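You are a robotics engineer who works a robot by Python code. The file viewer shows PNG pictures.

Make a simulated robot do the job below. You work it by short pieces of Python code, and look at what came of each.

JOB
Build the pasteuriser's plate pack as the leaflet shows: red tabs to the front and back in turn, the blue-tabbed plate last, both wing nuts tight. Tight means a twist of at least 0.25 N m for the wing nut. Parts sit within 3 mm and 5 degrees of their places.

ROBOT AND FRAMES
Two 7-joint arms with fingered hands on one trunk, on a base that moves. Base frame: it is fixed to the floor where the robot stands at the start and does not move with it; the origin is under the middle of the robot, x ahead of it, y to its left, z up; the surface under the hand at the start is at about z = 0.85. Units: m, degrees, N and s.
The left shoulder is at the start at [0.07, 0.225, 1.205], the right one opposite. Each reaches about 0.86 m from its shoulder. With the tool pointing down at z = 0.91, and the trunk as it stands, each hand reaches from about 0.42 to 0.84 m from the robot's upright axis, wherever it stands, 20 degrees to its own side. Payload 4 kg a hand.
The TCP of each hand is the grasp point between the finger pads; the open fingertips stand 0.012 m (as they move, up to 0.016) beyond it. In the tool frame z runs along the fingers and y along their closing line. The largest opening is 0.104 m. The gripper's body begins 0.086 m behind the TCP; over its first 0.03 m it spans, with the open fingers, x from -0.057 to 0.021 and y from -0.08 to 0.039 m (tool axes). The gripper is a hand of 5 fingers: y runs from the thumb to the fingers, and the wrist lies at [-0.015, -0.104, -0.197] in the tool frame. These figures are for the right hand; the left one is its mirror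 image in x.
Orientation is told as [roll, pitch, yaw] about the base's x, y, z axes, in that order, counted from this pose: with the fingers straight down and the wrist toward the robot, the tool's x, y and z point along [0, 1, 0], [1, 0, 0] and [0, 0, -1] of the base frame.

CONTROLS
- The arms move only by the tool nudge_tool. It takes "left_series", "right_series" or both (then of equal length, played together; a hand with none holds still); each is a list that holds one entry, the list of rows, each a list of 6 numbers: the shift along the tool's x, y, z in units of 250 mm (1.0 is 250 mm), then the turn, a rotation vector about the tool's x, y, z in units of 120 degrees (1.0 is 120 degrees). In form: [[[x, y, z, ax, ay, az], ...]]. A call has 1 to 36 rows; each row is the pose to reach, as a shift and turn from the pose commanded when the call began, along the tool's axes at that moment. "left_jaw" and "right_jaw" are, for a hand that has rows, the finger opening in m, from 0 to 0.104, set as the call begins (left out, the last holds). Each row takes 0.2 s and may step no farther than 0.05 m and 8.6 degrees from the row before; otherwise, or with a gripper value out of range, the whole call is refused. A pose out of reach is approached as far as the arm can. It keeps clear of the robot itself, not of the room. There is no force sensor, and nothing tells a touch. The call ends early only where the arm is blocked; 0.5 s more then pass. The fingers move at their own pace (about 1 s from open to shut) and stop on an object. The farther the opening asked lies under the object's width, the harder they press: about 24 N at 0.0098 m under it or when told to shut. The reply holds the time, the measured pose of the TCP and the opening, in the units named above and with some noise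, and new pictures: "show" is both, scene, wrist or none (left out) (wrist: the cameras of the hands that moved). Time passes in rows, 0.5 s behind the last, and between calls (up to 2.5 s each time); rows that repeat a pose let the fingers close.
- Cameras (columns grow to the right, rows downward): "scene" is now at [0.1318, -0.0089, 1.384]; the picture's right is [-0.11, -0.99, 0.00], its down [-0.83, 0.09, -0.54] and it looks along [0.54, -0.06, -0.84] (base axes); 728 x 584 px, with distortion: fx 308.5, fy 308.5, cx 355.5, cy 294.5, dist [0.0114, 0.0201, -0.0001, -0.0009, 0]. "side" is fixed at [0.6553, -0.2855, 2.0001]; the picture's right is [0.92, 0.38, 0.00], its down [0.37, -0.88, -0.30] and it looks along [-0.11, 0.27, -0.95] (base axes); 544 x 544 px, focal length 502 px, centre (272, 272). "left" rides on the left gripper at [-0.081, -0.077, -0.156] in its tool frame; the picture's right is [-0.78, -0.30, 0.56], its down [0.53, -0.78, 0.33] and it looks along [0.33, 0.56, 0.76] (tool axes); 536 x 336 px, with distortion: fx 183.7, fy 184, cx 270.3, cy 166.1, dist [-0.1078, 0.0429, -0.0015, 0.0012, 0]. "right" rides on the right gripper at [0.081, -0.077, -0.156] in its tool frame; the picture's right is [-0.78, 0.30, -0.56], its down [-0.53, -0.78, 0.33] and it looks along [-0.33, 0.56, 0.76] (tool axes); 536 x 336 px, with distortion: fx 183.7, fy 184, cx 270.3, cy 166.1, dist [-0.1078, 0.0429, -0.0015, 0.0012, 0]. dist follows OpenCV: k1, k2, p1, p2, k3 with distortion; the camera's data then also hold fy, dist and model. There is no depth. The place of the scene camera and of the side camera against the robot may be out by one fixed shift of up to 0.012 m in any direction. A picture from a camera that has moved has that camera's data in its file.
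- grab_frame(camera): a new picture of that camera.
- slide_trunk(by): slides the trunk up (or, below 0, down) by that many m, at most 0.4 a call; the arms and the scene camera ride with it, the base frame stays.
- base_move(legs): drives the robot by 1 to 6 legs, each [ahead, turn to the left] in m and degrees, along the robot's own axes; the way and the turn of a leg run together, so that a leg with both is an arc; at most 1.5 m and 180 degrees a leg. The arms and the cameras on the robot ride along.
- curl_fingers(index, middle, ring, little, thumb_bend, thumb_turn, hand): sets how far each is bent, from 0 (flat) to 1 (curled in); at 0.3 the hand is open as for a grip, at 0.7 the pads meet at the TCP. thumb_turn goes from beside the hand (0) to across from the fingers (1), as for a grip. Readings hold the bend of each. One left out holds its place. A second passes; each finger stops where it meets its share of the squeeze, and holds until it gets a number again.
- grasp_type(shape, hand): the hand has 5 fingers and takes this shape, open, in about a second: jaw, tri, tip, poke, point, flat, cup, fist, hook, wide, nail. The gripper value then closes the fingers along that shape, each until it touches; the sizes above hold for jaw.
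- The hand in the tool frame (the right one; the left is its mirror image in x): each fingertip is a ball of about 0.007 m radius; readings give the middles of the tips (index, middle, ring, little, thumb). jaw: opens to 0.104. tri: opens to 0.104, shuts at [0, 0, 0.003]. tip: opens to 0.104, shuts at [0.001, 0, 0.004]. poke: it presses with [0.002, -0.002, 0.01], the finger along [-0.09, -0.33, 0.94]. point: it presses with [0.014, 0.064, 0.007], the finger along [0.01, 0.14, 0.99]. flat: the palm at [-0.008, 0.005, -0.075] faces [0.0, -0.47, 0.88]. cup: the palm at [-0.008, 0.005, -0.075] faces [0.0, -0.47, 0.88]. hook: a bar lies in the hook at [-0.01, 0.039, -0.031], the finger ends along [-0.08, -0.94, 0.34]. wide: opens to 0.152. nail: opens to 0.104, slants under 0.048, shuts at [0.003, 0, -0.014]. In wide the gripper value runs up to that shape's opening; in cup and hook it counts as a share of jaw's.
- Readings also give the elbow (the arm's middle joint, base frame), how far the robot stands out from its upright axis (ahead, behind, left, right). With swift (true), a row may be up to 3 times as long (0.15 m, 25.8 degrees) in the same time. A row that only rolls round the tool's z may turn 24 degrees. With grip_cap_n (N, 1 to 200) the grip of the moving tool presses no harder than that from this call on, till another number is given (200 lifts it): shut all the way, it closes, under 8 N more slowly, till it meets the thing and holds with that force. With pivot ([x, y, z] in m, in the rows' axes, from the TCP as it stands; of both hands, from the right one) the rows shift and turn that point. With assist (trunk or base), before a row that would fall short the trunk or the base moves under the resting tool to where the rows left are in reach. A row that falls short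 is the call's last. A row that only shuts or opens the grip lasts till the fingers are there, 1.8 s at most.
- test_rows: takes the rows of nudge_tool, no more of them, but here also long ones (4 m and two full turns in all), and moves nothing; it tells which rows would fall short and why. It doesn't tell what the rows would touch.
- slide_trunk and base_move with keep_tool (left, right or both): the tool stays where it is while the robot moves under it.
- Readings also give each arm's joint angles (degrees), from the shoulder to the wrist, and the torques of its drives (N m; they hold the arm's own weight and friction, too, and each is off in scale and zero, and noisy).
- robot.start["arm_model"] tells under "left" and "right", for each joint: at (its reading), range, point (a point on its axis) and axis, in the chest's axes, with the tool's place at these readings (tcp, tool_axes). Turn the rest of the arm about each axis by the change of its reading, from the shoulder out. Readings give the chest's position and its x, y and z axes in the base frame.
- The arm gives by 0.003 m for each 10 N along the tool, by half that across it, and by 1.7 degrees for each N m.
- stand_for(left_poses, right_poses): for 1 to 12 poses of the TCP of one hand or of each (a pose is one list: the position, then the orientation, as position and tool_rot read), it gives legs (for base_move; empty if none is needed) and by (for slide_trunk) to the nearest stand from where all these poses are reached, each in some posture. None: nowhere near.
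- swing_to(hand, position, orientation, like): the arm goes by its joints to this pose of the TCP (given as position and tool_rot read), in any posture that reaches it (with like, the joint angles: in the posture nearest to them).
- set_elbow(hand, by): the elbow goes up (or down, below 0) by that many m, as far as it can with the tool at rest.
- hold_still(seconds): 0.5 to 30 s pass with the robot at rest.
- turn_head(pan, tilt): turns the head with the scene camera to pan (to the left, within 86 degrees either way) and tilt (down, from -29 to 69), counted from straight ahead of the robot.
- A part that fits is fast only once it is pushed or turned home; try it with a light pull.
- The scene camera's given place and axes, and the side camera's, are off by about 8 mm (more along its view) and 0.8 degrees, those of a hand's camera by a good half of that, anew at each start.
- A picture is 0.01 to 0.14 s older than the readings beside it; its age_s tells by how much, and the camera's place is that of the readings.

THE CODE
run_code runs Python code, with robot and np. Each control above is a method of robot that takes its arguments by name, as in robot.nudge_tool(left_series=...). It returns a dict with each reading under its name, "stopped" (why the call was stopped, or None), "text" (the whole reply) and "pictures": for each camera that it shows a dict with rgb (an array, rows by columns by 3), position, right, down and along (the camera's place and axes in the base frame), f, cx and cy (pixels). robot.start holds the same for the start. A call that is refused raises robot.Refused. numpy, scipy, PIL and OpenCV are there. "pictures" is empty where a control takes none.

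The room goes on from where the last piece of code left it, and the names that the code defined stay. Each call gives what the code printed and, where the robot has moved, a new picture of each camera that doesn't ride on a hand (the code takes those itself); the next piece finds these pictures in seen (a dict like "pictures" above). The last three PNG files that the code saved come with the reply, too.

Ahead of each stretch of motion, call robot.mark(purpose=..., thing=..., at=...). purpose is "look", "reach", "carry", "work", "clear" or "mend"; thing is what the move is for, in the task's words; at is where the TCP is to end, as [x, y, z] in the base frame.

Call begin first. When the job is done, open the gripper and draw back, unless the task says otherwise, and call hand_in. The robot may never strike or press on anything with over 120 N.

Request:
begin()

```text
The code runs in /workdir/runs/start0.
time: 0.0
left_position: [0.473, 0.3462, 1.1573]
left_tool_rot: [0.0, 0.0, 0.1]
left_finger_gap: 0.1034
left_shape: jaw
left_bend: [0.3, 0.3, 0.3, 0.3, 0.3, 0.97]
left_fingertips: [[-0.0055, 0.0583, 0.0028], [0.0106, 0.0586, 0.0039], [0.0283, 0.0601, 0.0003], [0.043, 0.0562, -0.0188], [-0.0002, -0.0595, 0.002]]
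left_joint angles: [55.5, 59.7, -13.2, 118.8, 67.5, -109.7, 33.3]
left_joint torques: [11.3, 4.43, 3.89, -0.96, -0.37, 0.74, -0.02]
left_elbow: [0.2228, 0.5089, 1.1201]
right_position: [0.5886, -0.1118, 1.2015]
right_tool_rot: [-0.1, 0.0, 0.0]
right_finger_gap: 0.1037
right_shape: jaw
right_bend: [0.3, 0.3, 0.3, 0.3, 0.3, 0.97]
right_fingertips: [[0.0053, 0.0574, 0.0027], [-0.0105, 0.0586, 0.0038], [-0.028, 0.059, -0.0001], [-0.0425, 0.0575, -0.0187], [-0.0006, -0.0594, 0.0026]]
right_joint angles: [96.9, 29.4, -64.5, 93.6, -115.7, 100.2, -124.0]
right_joint torques: [14.92, -1.48, 9.75, 2.26, -0.29, 0.01, -0.27]
right_elbow: [0.3616, -0.3706, 1.2478]
trunk travel left (down, up): [-0.7, 0.24]
robot x, y, heading: [0.0018, 0.0008, -0.2]
stands out: [0.665, 0.27, 0.588, 0.448]
chest position: [-0.0003, -0.0005, 1.2059]
chest axes: [[1.0, 0.0, -0.0002], [0.0, 1.0, -0.0001], [0.0002, 0.0001, 1.0]]
head pan, tilt: [-6.4, 57.1]
at 0 s; pictures: scene, side
```

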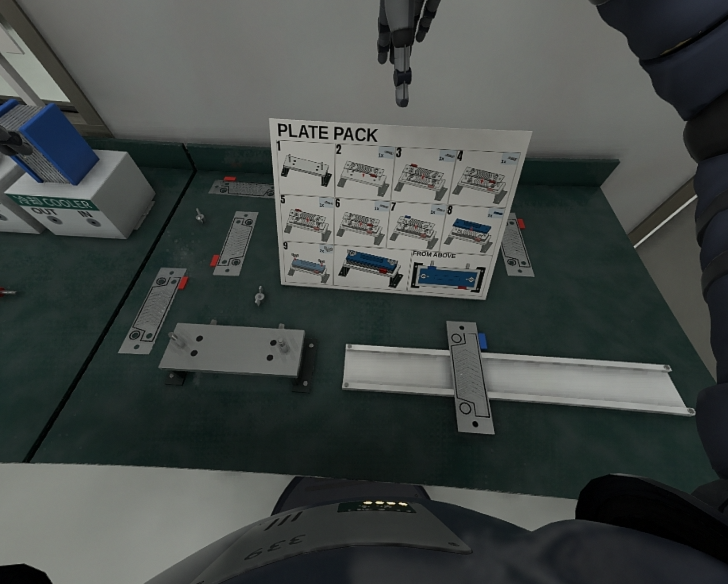

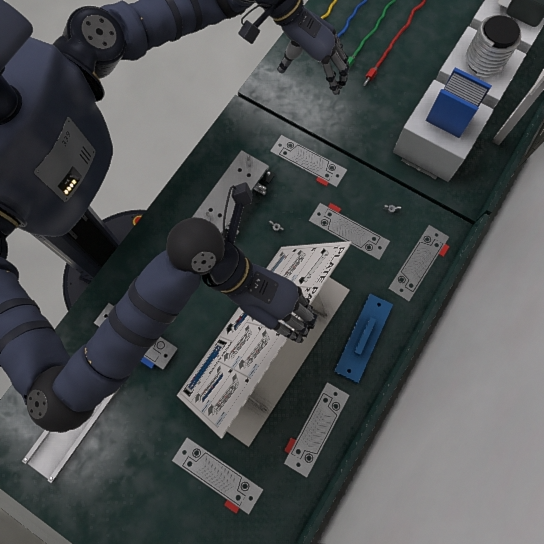

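```python
import cv2, json
from PIL import Image
print(robot.start.keys())
P=robot.start['pictures']
for k,v in P.items():
    print(k,{a:(b if a!='rgb' else b.shape) for a,b in v.items()})
print(json.dumps(robot.start['arm_model'],default=lambda o:np.array(o).tolist()))
def crop(pic,x0,y0,x1,y1,s,name):
    im=pic['rgb'] if isinstance(pic,dict) else pic
    c=im[y0:y1,x0:x1]
    c=cv2.resize(c,None,fx=s,fy=s,interpolation=cv2.INTER_CUBIC)
    Image.fromarray(c).save(name)
crop(P['scene'],260,110,540,310,5,'a.png')
crop(P['scene'],100,160,330,410,5,'b.png')
crop(P['side'],160,120,470,530,3,'c.png')
```

```text
dict_keys(['stopped', 'text', 'time', 'left_position', 'left_tool_rot', 'left_finger_gap', 'left_shape', 'left_bend', 'left_fingertips', 'left_joint angles', 'left_joint torques', 'left_elbow', 'right_position', 'right_tool_rot', 'right_finger_gap', 'right_shape', 'right_bend', 'right_fingertips', 'right_joint angles', 'right_joint torques', 'right_elbow', 'trunk travel left (down, up)', 'robot x, y, heading', 'stands out', 'chest position', 'chest axes', 'head pan, tilt', 'pictures', 'arm_model'])
scene {'position': array([ 0.1318, -0.0089,  1.384 ]), 'right': array([-1.108e-01, -9.938e-01,  1.000e-04]), 'down': array([-0.835 ,  0.093 , -0.5423]), 'along': array([ 0.539 , -0.0602, -0.8402]), 'f': 308.5, 'cx': 355.5, 'cy': 294.5, 'fy': 308.5, 'dist': array([ 0.0114,  0.0201, -0.0001, -0.0009,  0.    ]), 'model': 'radial', 'age_s': 0.04, 'rgb': (584, 728, 3)}
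right {'position': array([ 0.5122, -0.0296,  1.3553]), 'right': array([ 0.2952, -0.7768,  0.5562]), 'down': array([-0.7771, -0.5339, -0.3332]), 'along': array([ 0.5558, -0.3338, -0.7612]), 'f': 183.7, 'cx': 270.3, 'cy': 166.1, 'fy': 184.0, 'dist': array([-0.1078,  0.0429, -0.0015,  0.0012,  0.    ]), 'model': 'radial', 'age_s': 0.031, 'rgb': (336, 536, 3)}
left {'position': array([0.3952, 0.2657, 1.3141]), 'right': array([-0.2962, -0.7766, -0.556 ]), 'down': array([-0.7774,  0.5342, -0.332 ]), 'along': array([ 0.5548,  0.3339, -0.762 ]), 'f': 183.7, 'cx': 270.3, 'cy': 166.1, 'fy': 184.0, 'dist': array([-0.1078,  0.0429, -0.0015,  0.0012,  0.    ]), 'model': 'radial', 'age_s': 0.048, 'rgb': (336, 536, 3)}
side {'position': array([ 0.6553, -0.2855,  2.0001]), 'right': array([0.9234, 0.3838, 0.    ]), 'down': array([ 0.3665, -0.8819, -0.2967]), 'along': array([-0.1139,  0.274 , -0.955 ]), 'f': 502.2, 'cx': 272.0, 'cy': 272.0, 'age_s': 0.039, 'rgb': (544, 544, 3)}
{"left": {"at": [55.5, 59.69, -13.23, 118.76, 67.45, -109.69, 33.29], "range": [[-66.0, 170.0], [-23.0, 147.0], [-147.0, 147.0], [2.0, 144.0], [-164.0, 164.0], [-115.0, 115.0], [-172.0, 172.0]], "point": [[0.0698, 0.1549, 0.0001], [0.0698, 0.2249, 0.0001], [0.1109, 0.3103, -0.0282], [0.2213, 0.5075, -0.0804], [0.2777, 0.4702, -0.0051], [0.3675, 0.3613, 0.1515], [0.4006, 0.3613, 0.1076]], "axis": [[0.0, -1.0, -0.0001], [0.5663, -0.0001, 0.8242], [-0.416, -0.8633, 0.2857], [0.5631, -0.4912, -0.6646], [-0.4258, 0.5167, -0.7428], [-0.4382, -0.836, -0.3303], [-0.6019, -0.0001, 0.7986]], "slides": [false, false, false, false, false, false, false], "tcp": [0.472, 0.3463, -0.0457], "tool_axes": [[-0.0002, 1.0, 0.0], [1.0, 0.0002, 0.0001], [0.0001, 0.0, -1.0]]}, "right": {"at": [96.88, 29.42, -64.52, 93.64, -115.69, 100.2,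 -124.0], "range": [[-66.0, 170.0], [-23.0, 147.0], [-147.0, 147.0], [2.0, 144.0], [-164.0, 164.0], [-115.0, 115.0], [-172.0, 172.0]], "point": [[0.0698, -0.1551, 0.0001], [0.0698, -0.2251, 0.0001], [0.1554, -0.2737, 0.0104], [0.3629, -0.3715, 0.0441], [0.4137, -0.2994, 0.0937], [0.4839, -0.1274, 0.1934], [0.517, -0.1274, 0.1495]], "axis": [[0.0, -1.0, -0.0001], [0.1199, 0.0001, -0.9928], [0.8648, -0.4912, 0.1044], [-0.3181, -0.3749, 0.8708], [0.3329, 0.8159, 0.4728], [-0.662, 0.5592, -0.4989], [0.6019, 0.0002, -0.7985]], "slides": [false, false, false, false, false, false, false], "tcp": [0.5883, -0.1123, -0.0038], "tool_axes": [[0.0, 1.0, 0.0002], [1.0, 0.0, 0.0002], [0.0002, 0.0002, -1.0]]}}
at 0 s; pictures: a.png, b.png, c.png
```

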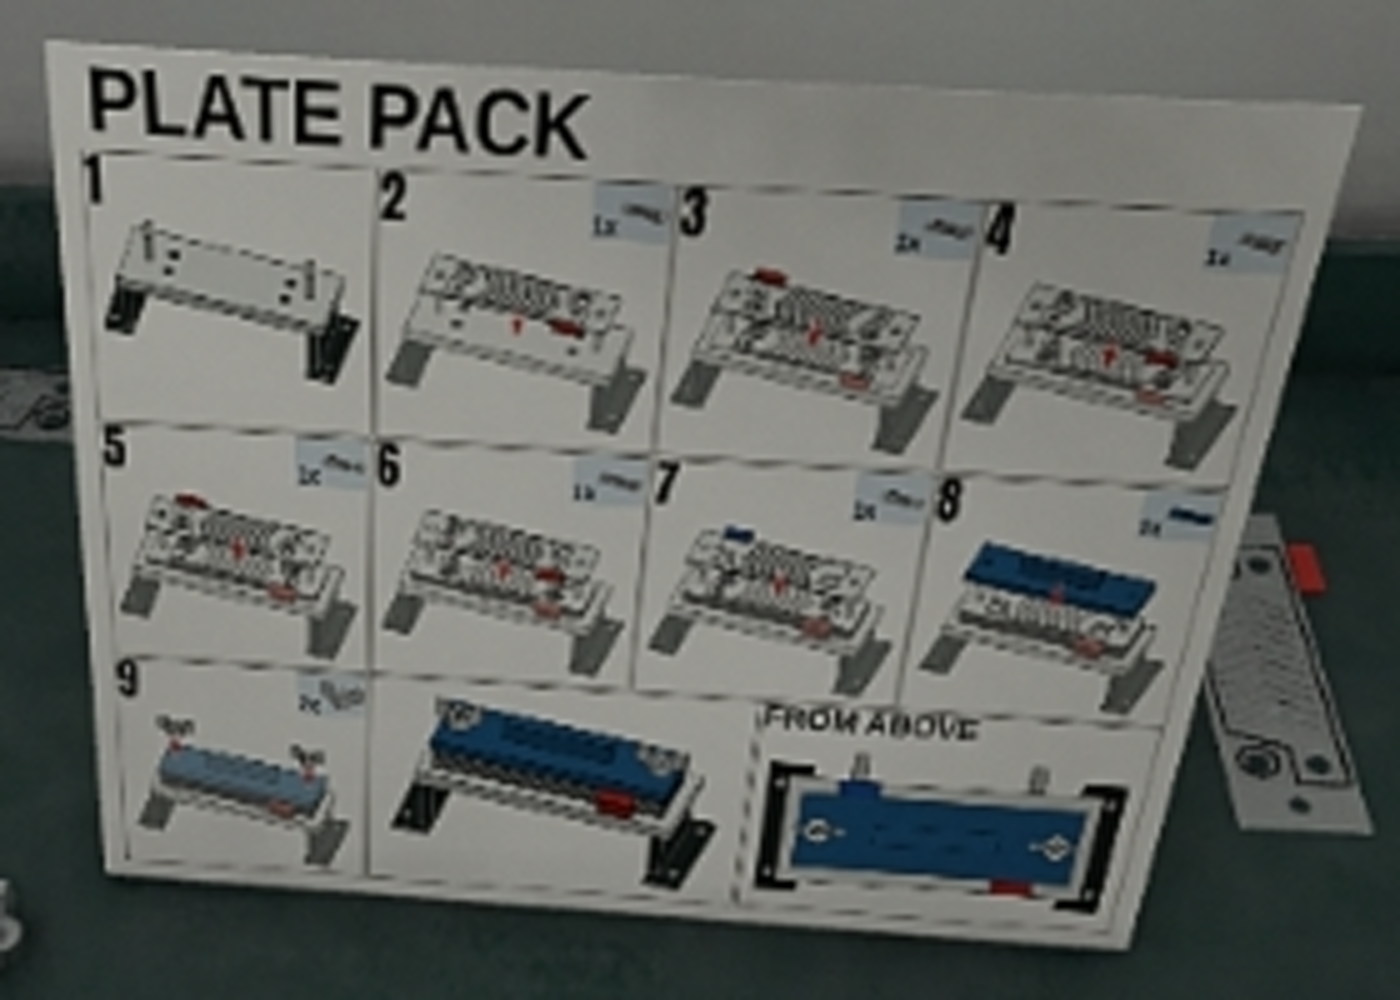

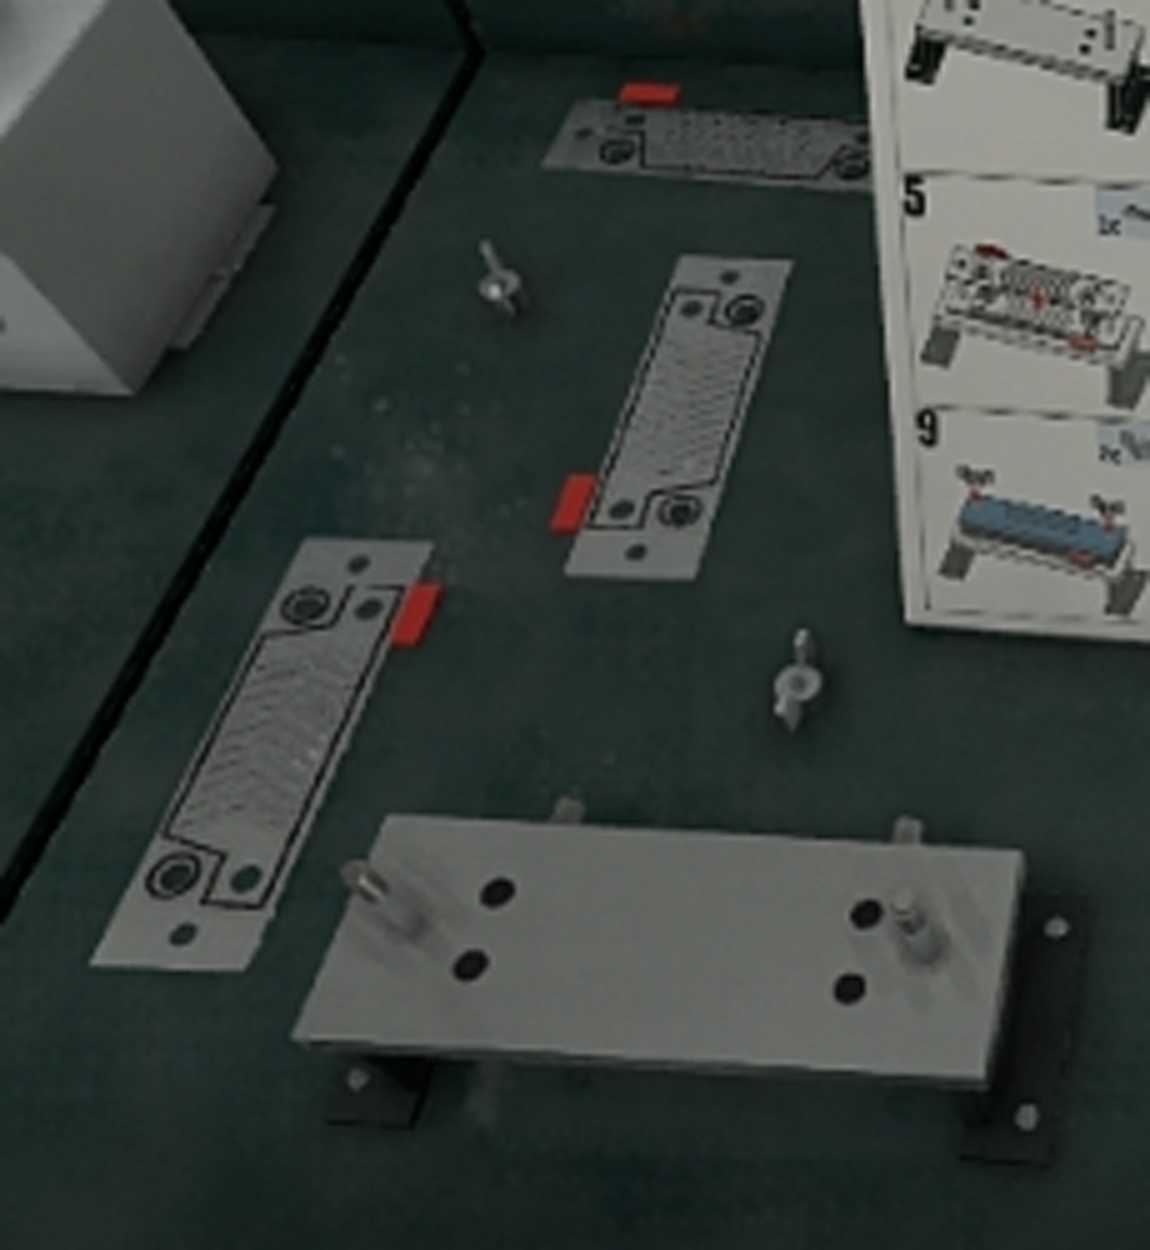

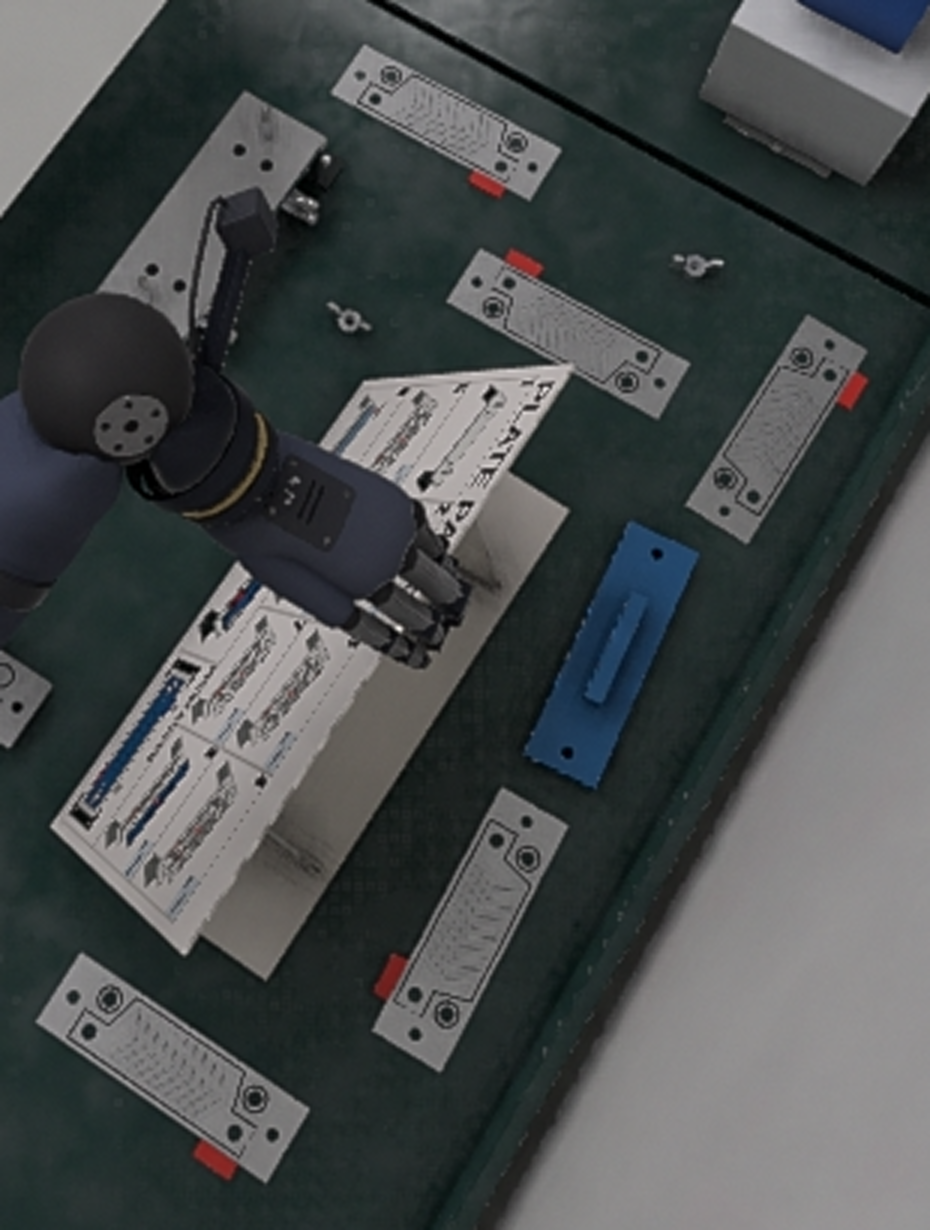

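```python
crop(P['right'],0,0,536,336,3,'a.png')
crop(P['left'],0,0,536,336,3,'b.png')
crop(P['scene'],330,290,720,450,4,'c.png')
```

```text
at 0 s; pictures: a.png, b.png, c.png
```

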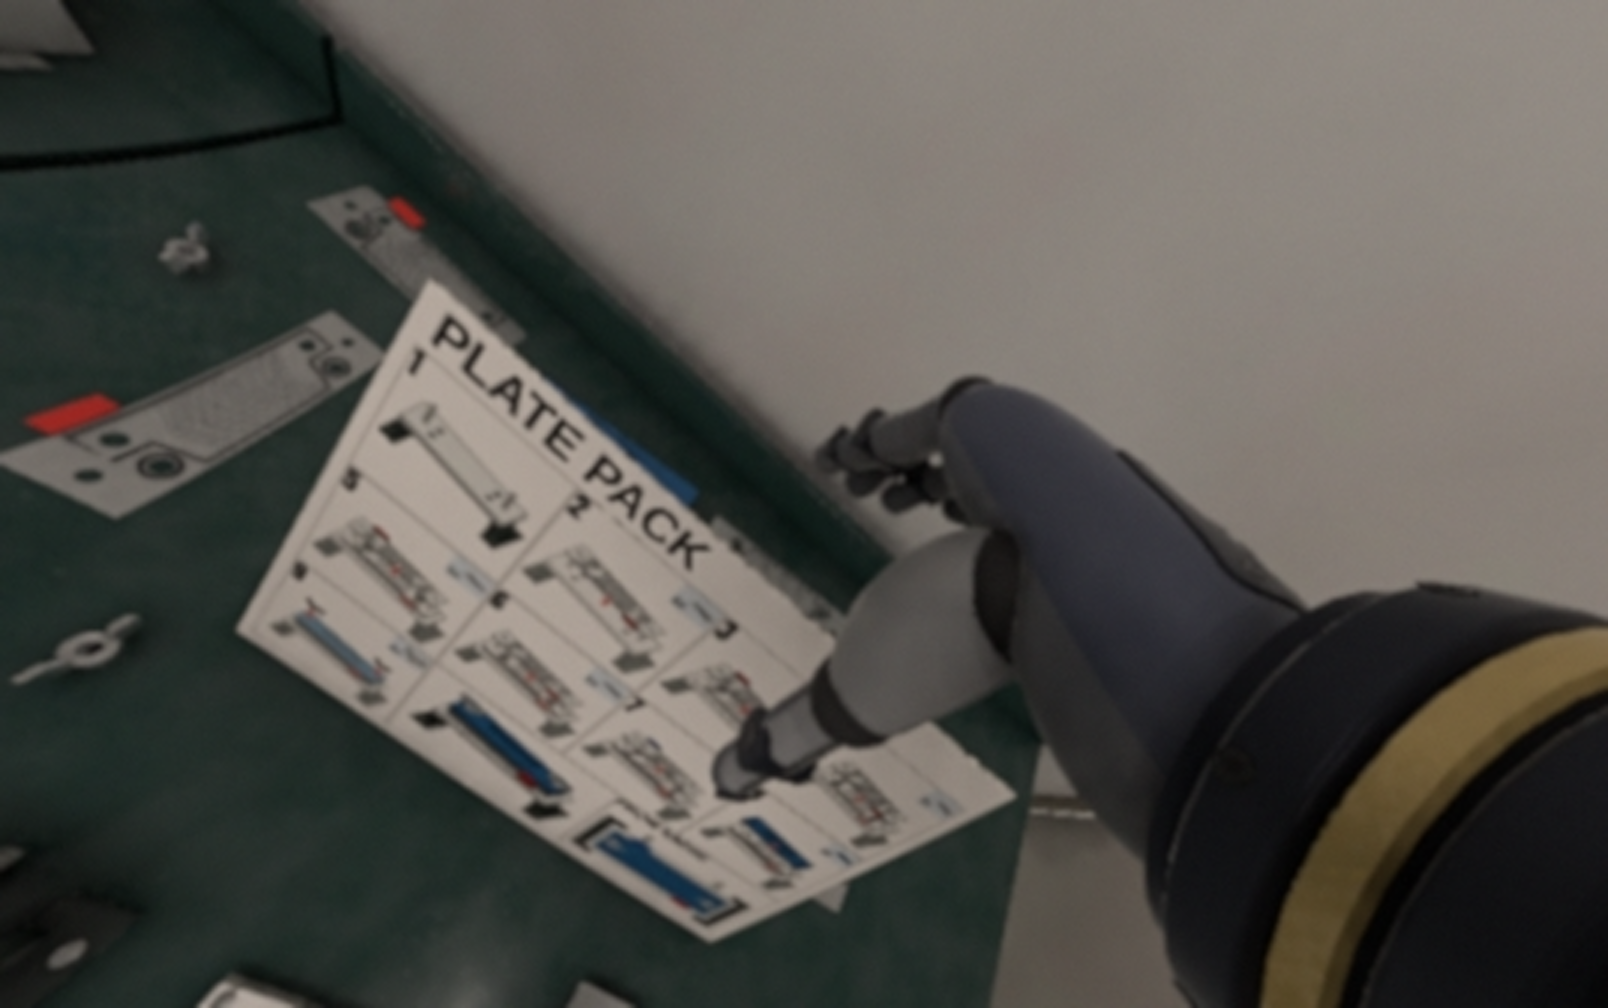

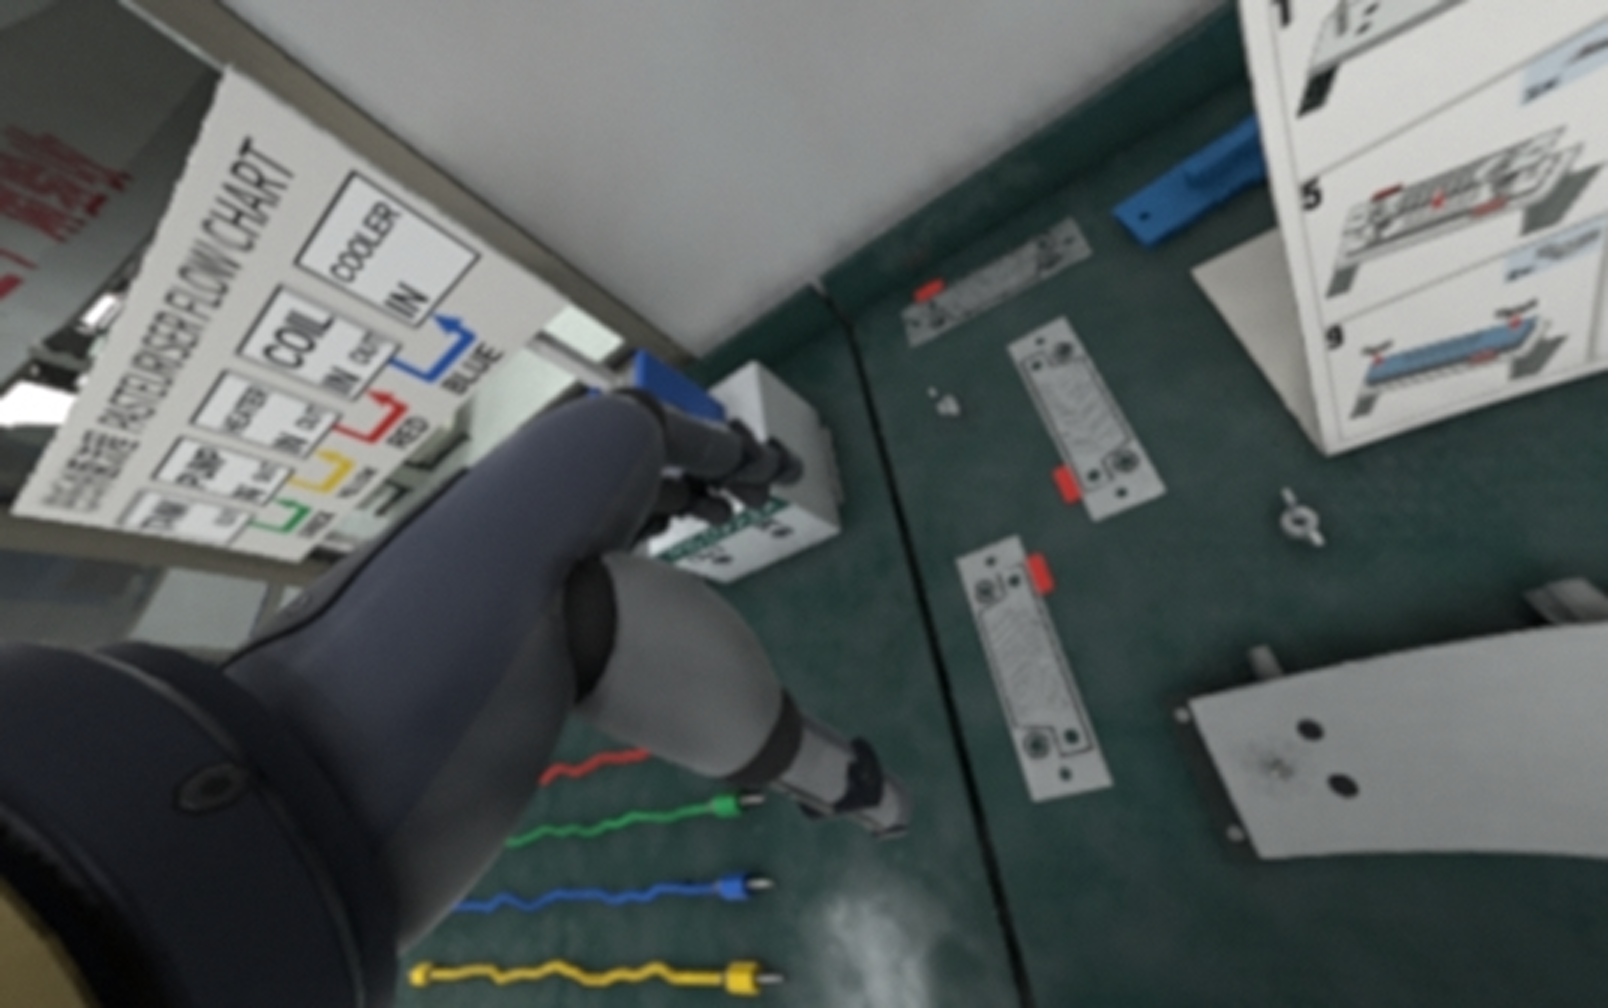

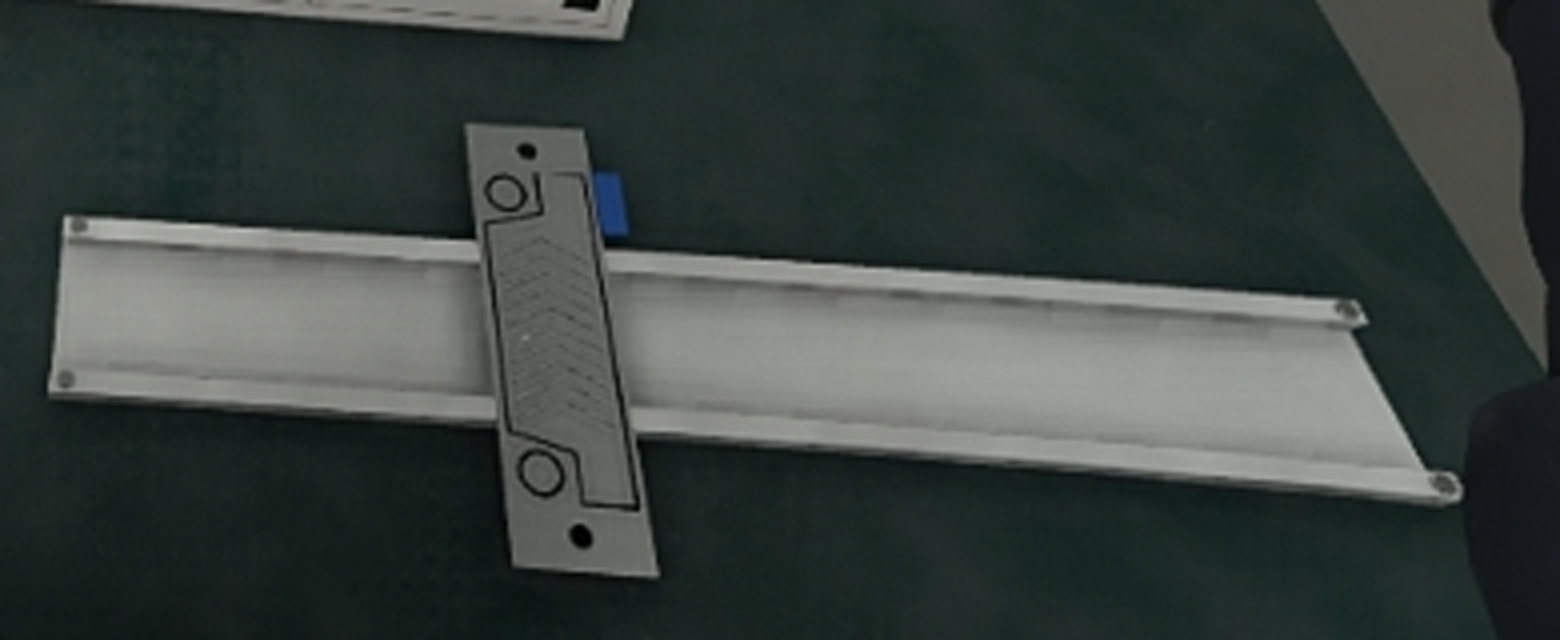

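```python
from scipy.spatial.transform import Rotation as Rot
def grab(cam,n=6):
    ims=[];p=None
    for i in range(n):
        r=robot.grab_frame(camera=cam)
        p=r['pictures'][cam]
        ims.append(p['rgb'].astype(np.float32))
    p=dict(p); p['rgb']=np.clip(np.mean(ims,0)+0.5,0,255).astype(np.uint8); p['name']=cam
    p['read']={k:v for k,v in r.items() if k not in('pictures','text')}
    return p
def camK(p):
    K=np.array([[p['f'],0,p['cx']],[0,p.get('fy',p['f']),p['cy']],[0,0,1.]])
    d=np.array(p.get('dist',np.zeros(5)),float)
    R=np.array([p['right'],p['down'],p['along']],float)
    u,_,vt=np.linalg.svd(R);R=u@vt
    return K,d,R,np.array(p['position'],float)
def proj(p,X):
    K,d,R,c=camK(p);X=np.atleast_2d(np.array(X,float))
    Y=(X-c)@R.T
    x=Y[:,0]/Y[:,2];y=Y[:,1]/Y[:,2];r2=x*x+y*y
    k=1+d[0]*r2+d[1]*r2**2+d[4]*r2**3
    xd=x*k+2*d[2]*x*y+d[3]*(r2+2*x*x);yd=y*k+d[2]*(r2+2*y*y)+2*d[3]*x*y
    return np.stack([K[0,0]*xd+K[0,2],K[1,1]*yd+K[1,2]],1)
def ray(p,uv):
    K,d,R,c=camK(p);uv=np.atleast_2d(np.array(uv,float))
    n=cv2.undistortPointsIter(uv.reshape(-1,1,2),K,d,None,None,(3,100,1e-10)).reshape(-1,2)
    v=np.c_[n,np.ones(len(n))]@R
    return c,v/np.linalg.norm(v,axis=1,keepdims=True)
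def onz(p,uv,z):
    c,v=ray(p,uv);return c+v*((z-c[2])/v[:,2])[:,None]
def tri(obs):
    A=np.zeros((3,3));b=np.zeros(3)
    for p,uv in obs:
        c,v=ray(p,uv);v=v[0];M=np.eye(3)-np.outer(v,v);A+=M;b+=M@c
    X=np.linalg.solve(A,b)
    return X,[ (proj(p,X)[0]-uv).round(1) for p,uv in obs]
def ortho(p,x0,x1,y0,y1,z,res=0.001,grid=0.05):
    xs=np.arange(x1,x0,-res);ys=np.arange(y1,y0,-res)
    XX,YY=np.meshgrid(xs,ys,indexing='ij')
    uv=proj(p,np.stack([XX.ravel(),YY.ravel(),np.full(XX.size,z)],1)).astype(np.float32)
    im=cv2.remap(p['rgb'],uv[:,0].reshape(XX.shape),uv[:,1].reshape(XX.shape),cv2.INTER_CUBIC)
    im=im.copy()
    if grid:
        for gx in np.arange(np.ceil(x0/grid)*grid,x1,grid):
            r=int(round((x1-gx)/res));cv2.line(im,(0,r),(12,r),(255,255,0),1);cv2.putText(im,'%.2f'%gx,(14,r+4),0,0.4,(255,255,0),1)
            for gy in np.arange(np.ceil(y0/grid)*grid,y1,grid):
                c=int(round((y1-gy)/res));cv2.circle(im,(c,r),1,(255,255,0),-1)
        for gy in np.arange(np.ceil(y0/grid)*grid,y1,grid):
            c=int(round((y1-gy)/res));cv2.line(im,(c,0),(c,12),(255,255,0),1);cv2.putText(im,'%.2f'%gy,(c-14,24),0,0.4,(255,255,0),1)
    return im
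def save(im,n): Image.fromarray(im).save(n)
S0={k:grab(k,8) for k in ['scene','side','left','right']}
print(robot.grab_frame(camera='scene')['text'])
for k in S0: print(k,S0[k]['position'],S0[k]['along'])
save(ortho(S0['scene'],0.15,0.85,-0.6,0.5,0.85,0.0008),'a.png')
save(ortho(S0['side'],0.15,0.85,-0.6,0.5,0.85,0.0008),'b.png')
save(ortho(S0['left'],0.15,0.85,-0.6,0.5,0.85,0.0008),'c.png')
```

```text
taken
scene [ 0.1318 -0.0089  1.384 ] [ 0.539  -0.0602 -0.8402]
side [ 0.6553 -0.2855  2.0001] [-0.1139  0.274  -0.955 ]
left [0.3952 0.2657 1.3141] [ 0.5548  0.3339 -0.762 ]
right [ 0.5122 -0.0296  1.3553] [ 0.5558 -0.3338 -0.7612]
at 0 s; pictures: a.png, b.png, c.png
```

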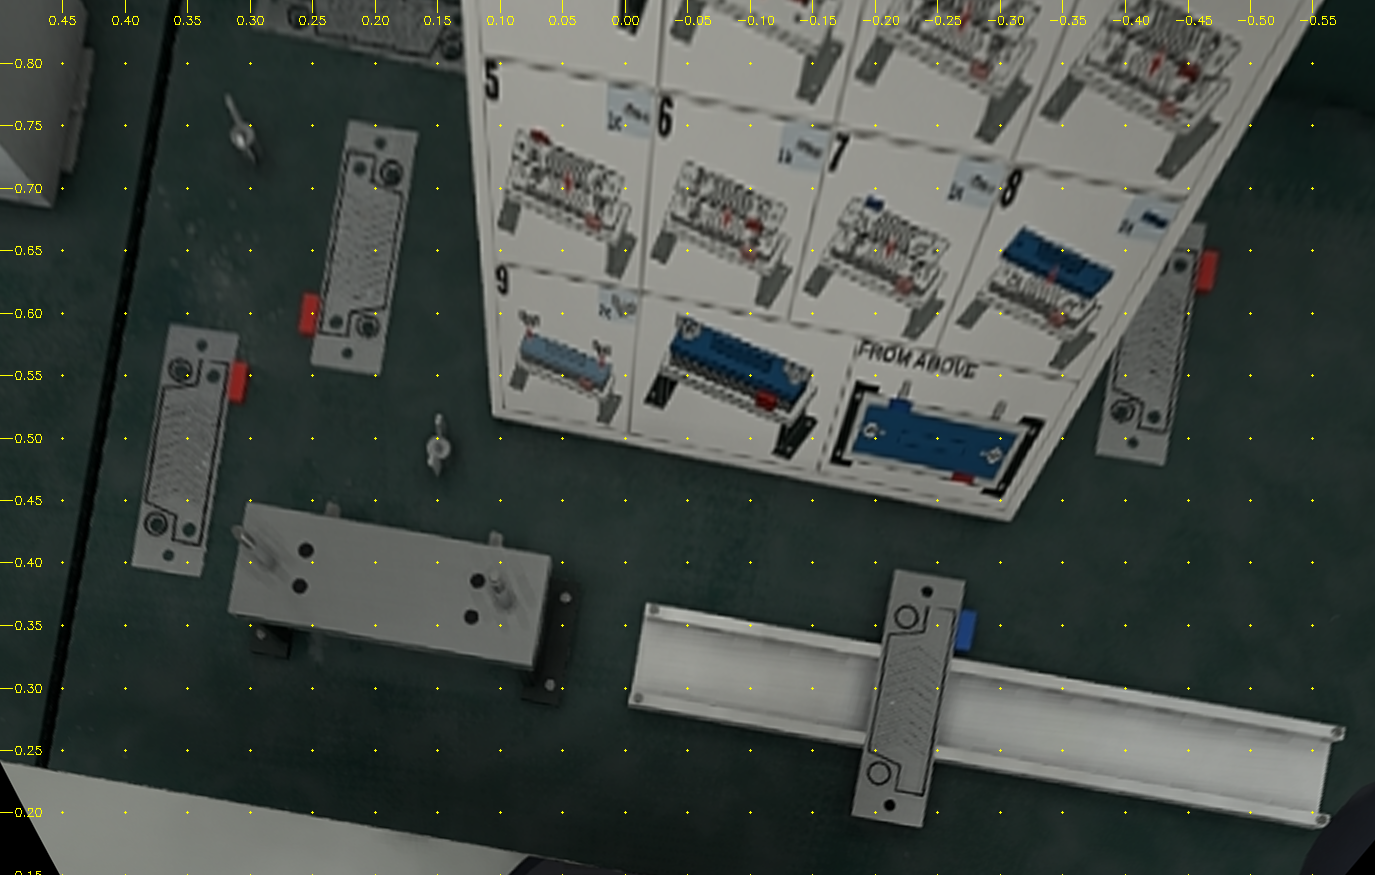

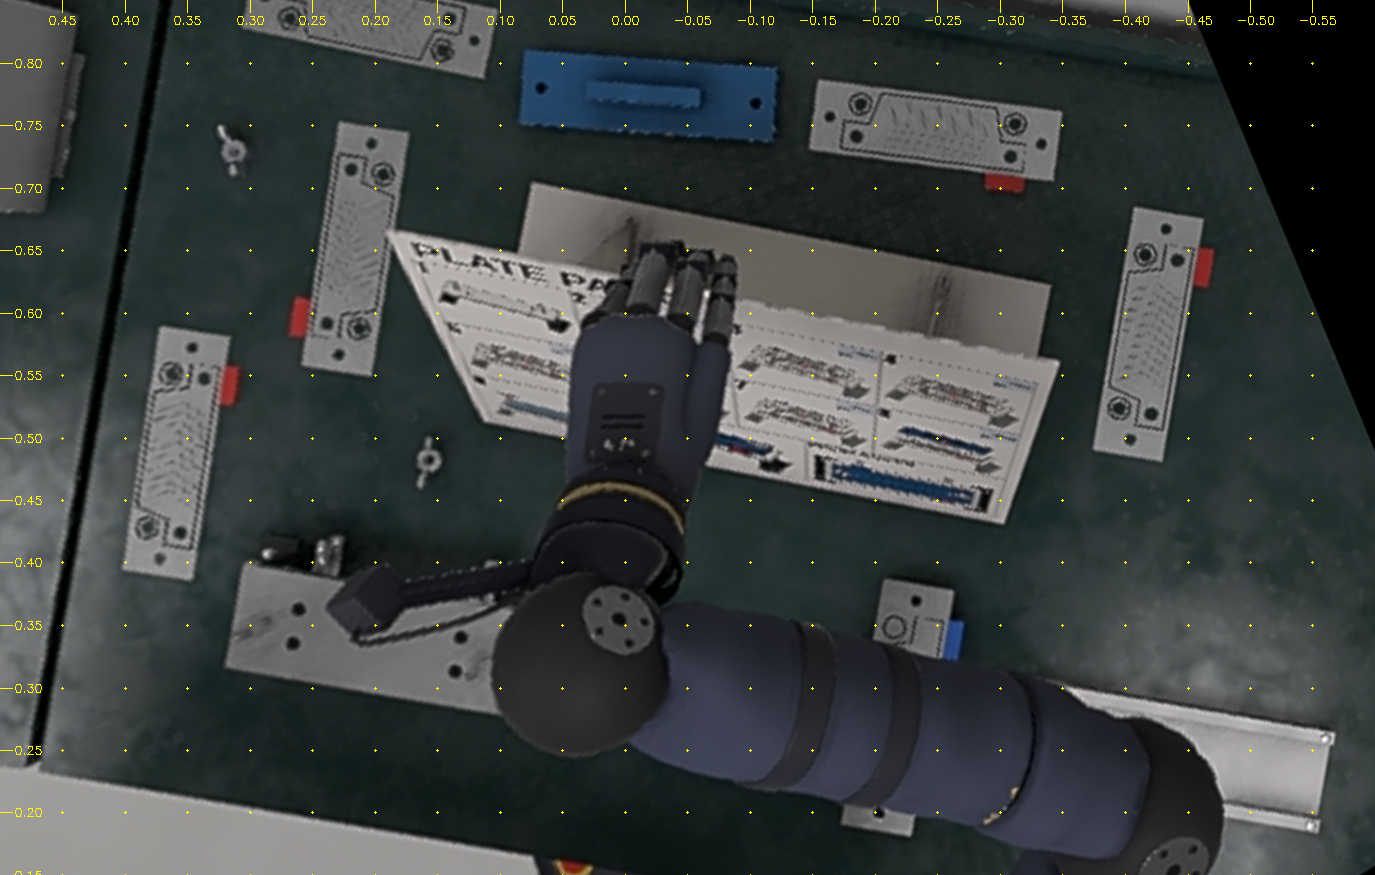

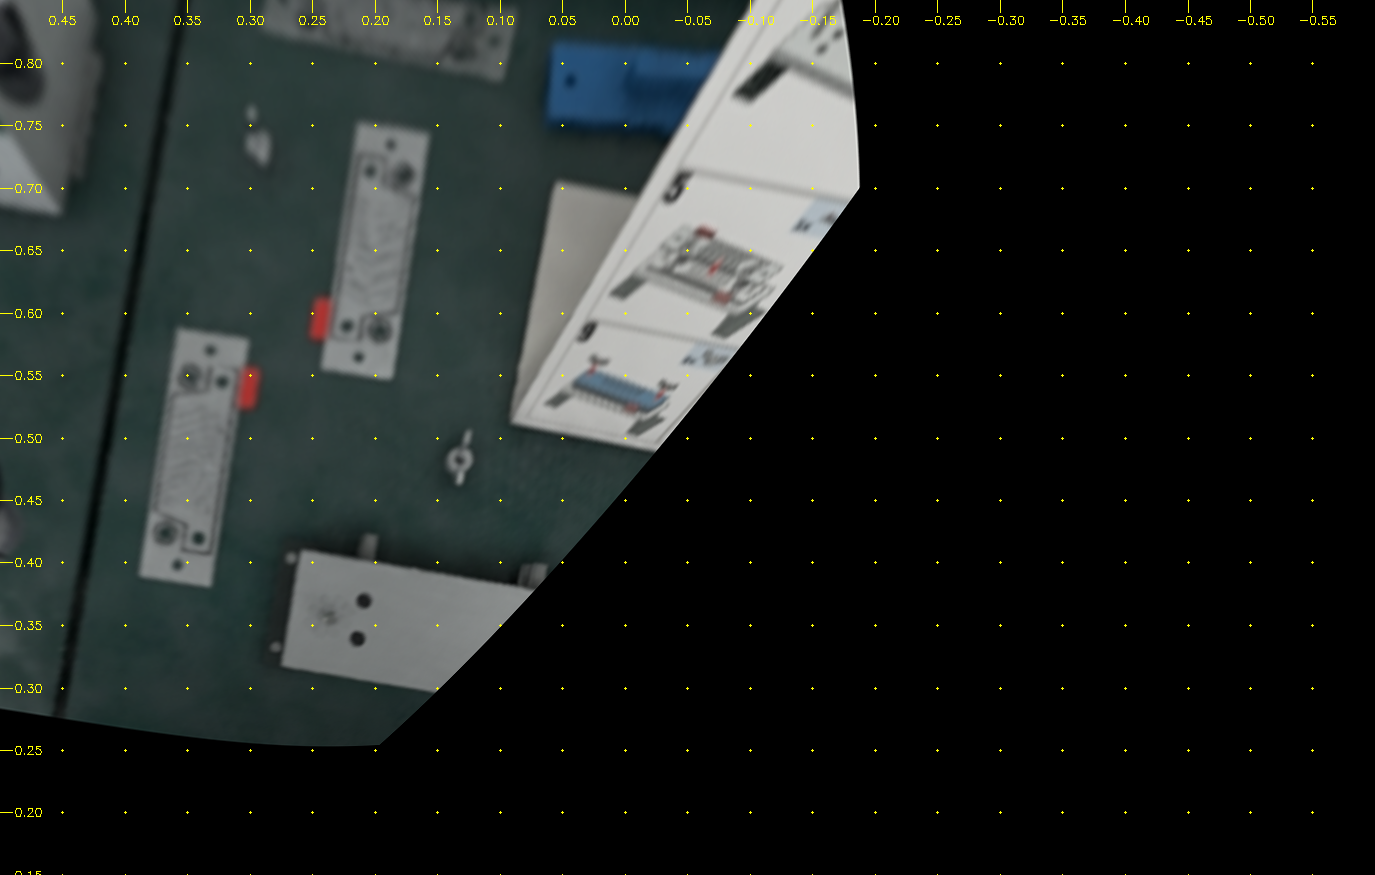

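```python
def zoom(p,box,s,gain=1.0):
    x0,y0,x1,y1=box
    im=p['rgb'][y0:y1,x0:x1].astype(np.float32)*gain
    c=cv2.resize(np.clip(im,0,255).astype(np.uint8),None,fx=s,fy=s,interpolation=cv2.INTER_CUBIC)
    st=10 if (x1-x0)<200 else 20
    for x in range((x0//st+1)*st,x1,st):
        u=int((x-x0+0.5)*s);cv2.line(c,(u,0),(u,8),(255,255,0),1);cv2.putText(c,str(x),(u-12,20),0,0.4,(255,255,0),1)
    for y in range((y0//st+1)*st,y1,st):
        u=int((y-y0+0.5)*s);cv2.line(c,(0,u),(8,u),(255,255,0),1);cv2.putText(c,str(y),(10,u+4),0,0.4,(255,255,0),1)
    return c
S0={k:grab(k,16) for k in ['scene','side','left','right']}
save(zoom(S0['scene'],(150,275,330,400),9,1.7),'a.png')
save(zoom(S0['side'],(190,125,330,245),10,1.5),'b.png')
save(zoom(S0['side'],(320,190,460,400),7,1.5),'c.png')
```

```text
at 0 s; pictures: a.png, b.png, c.png
```

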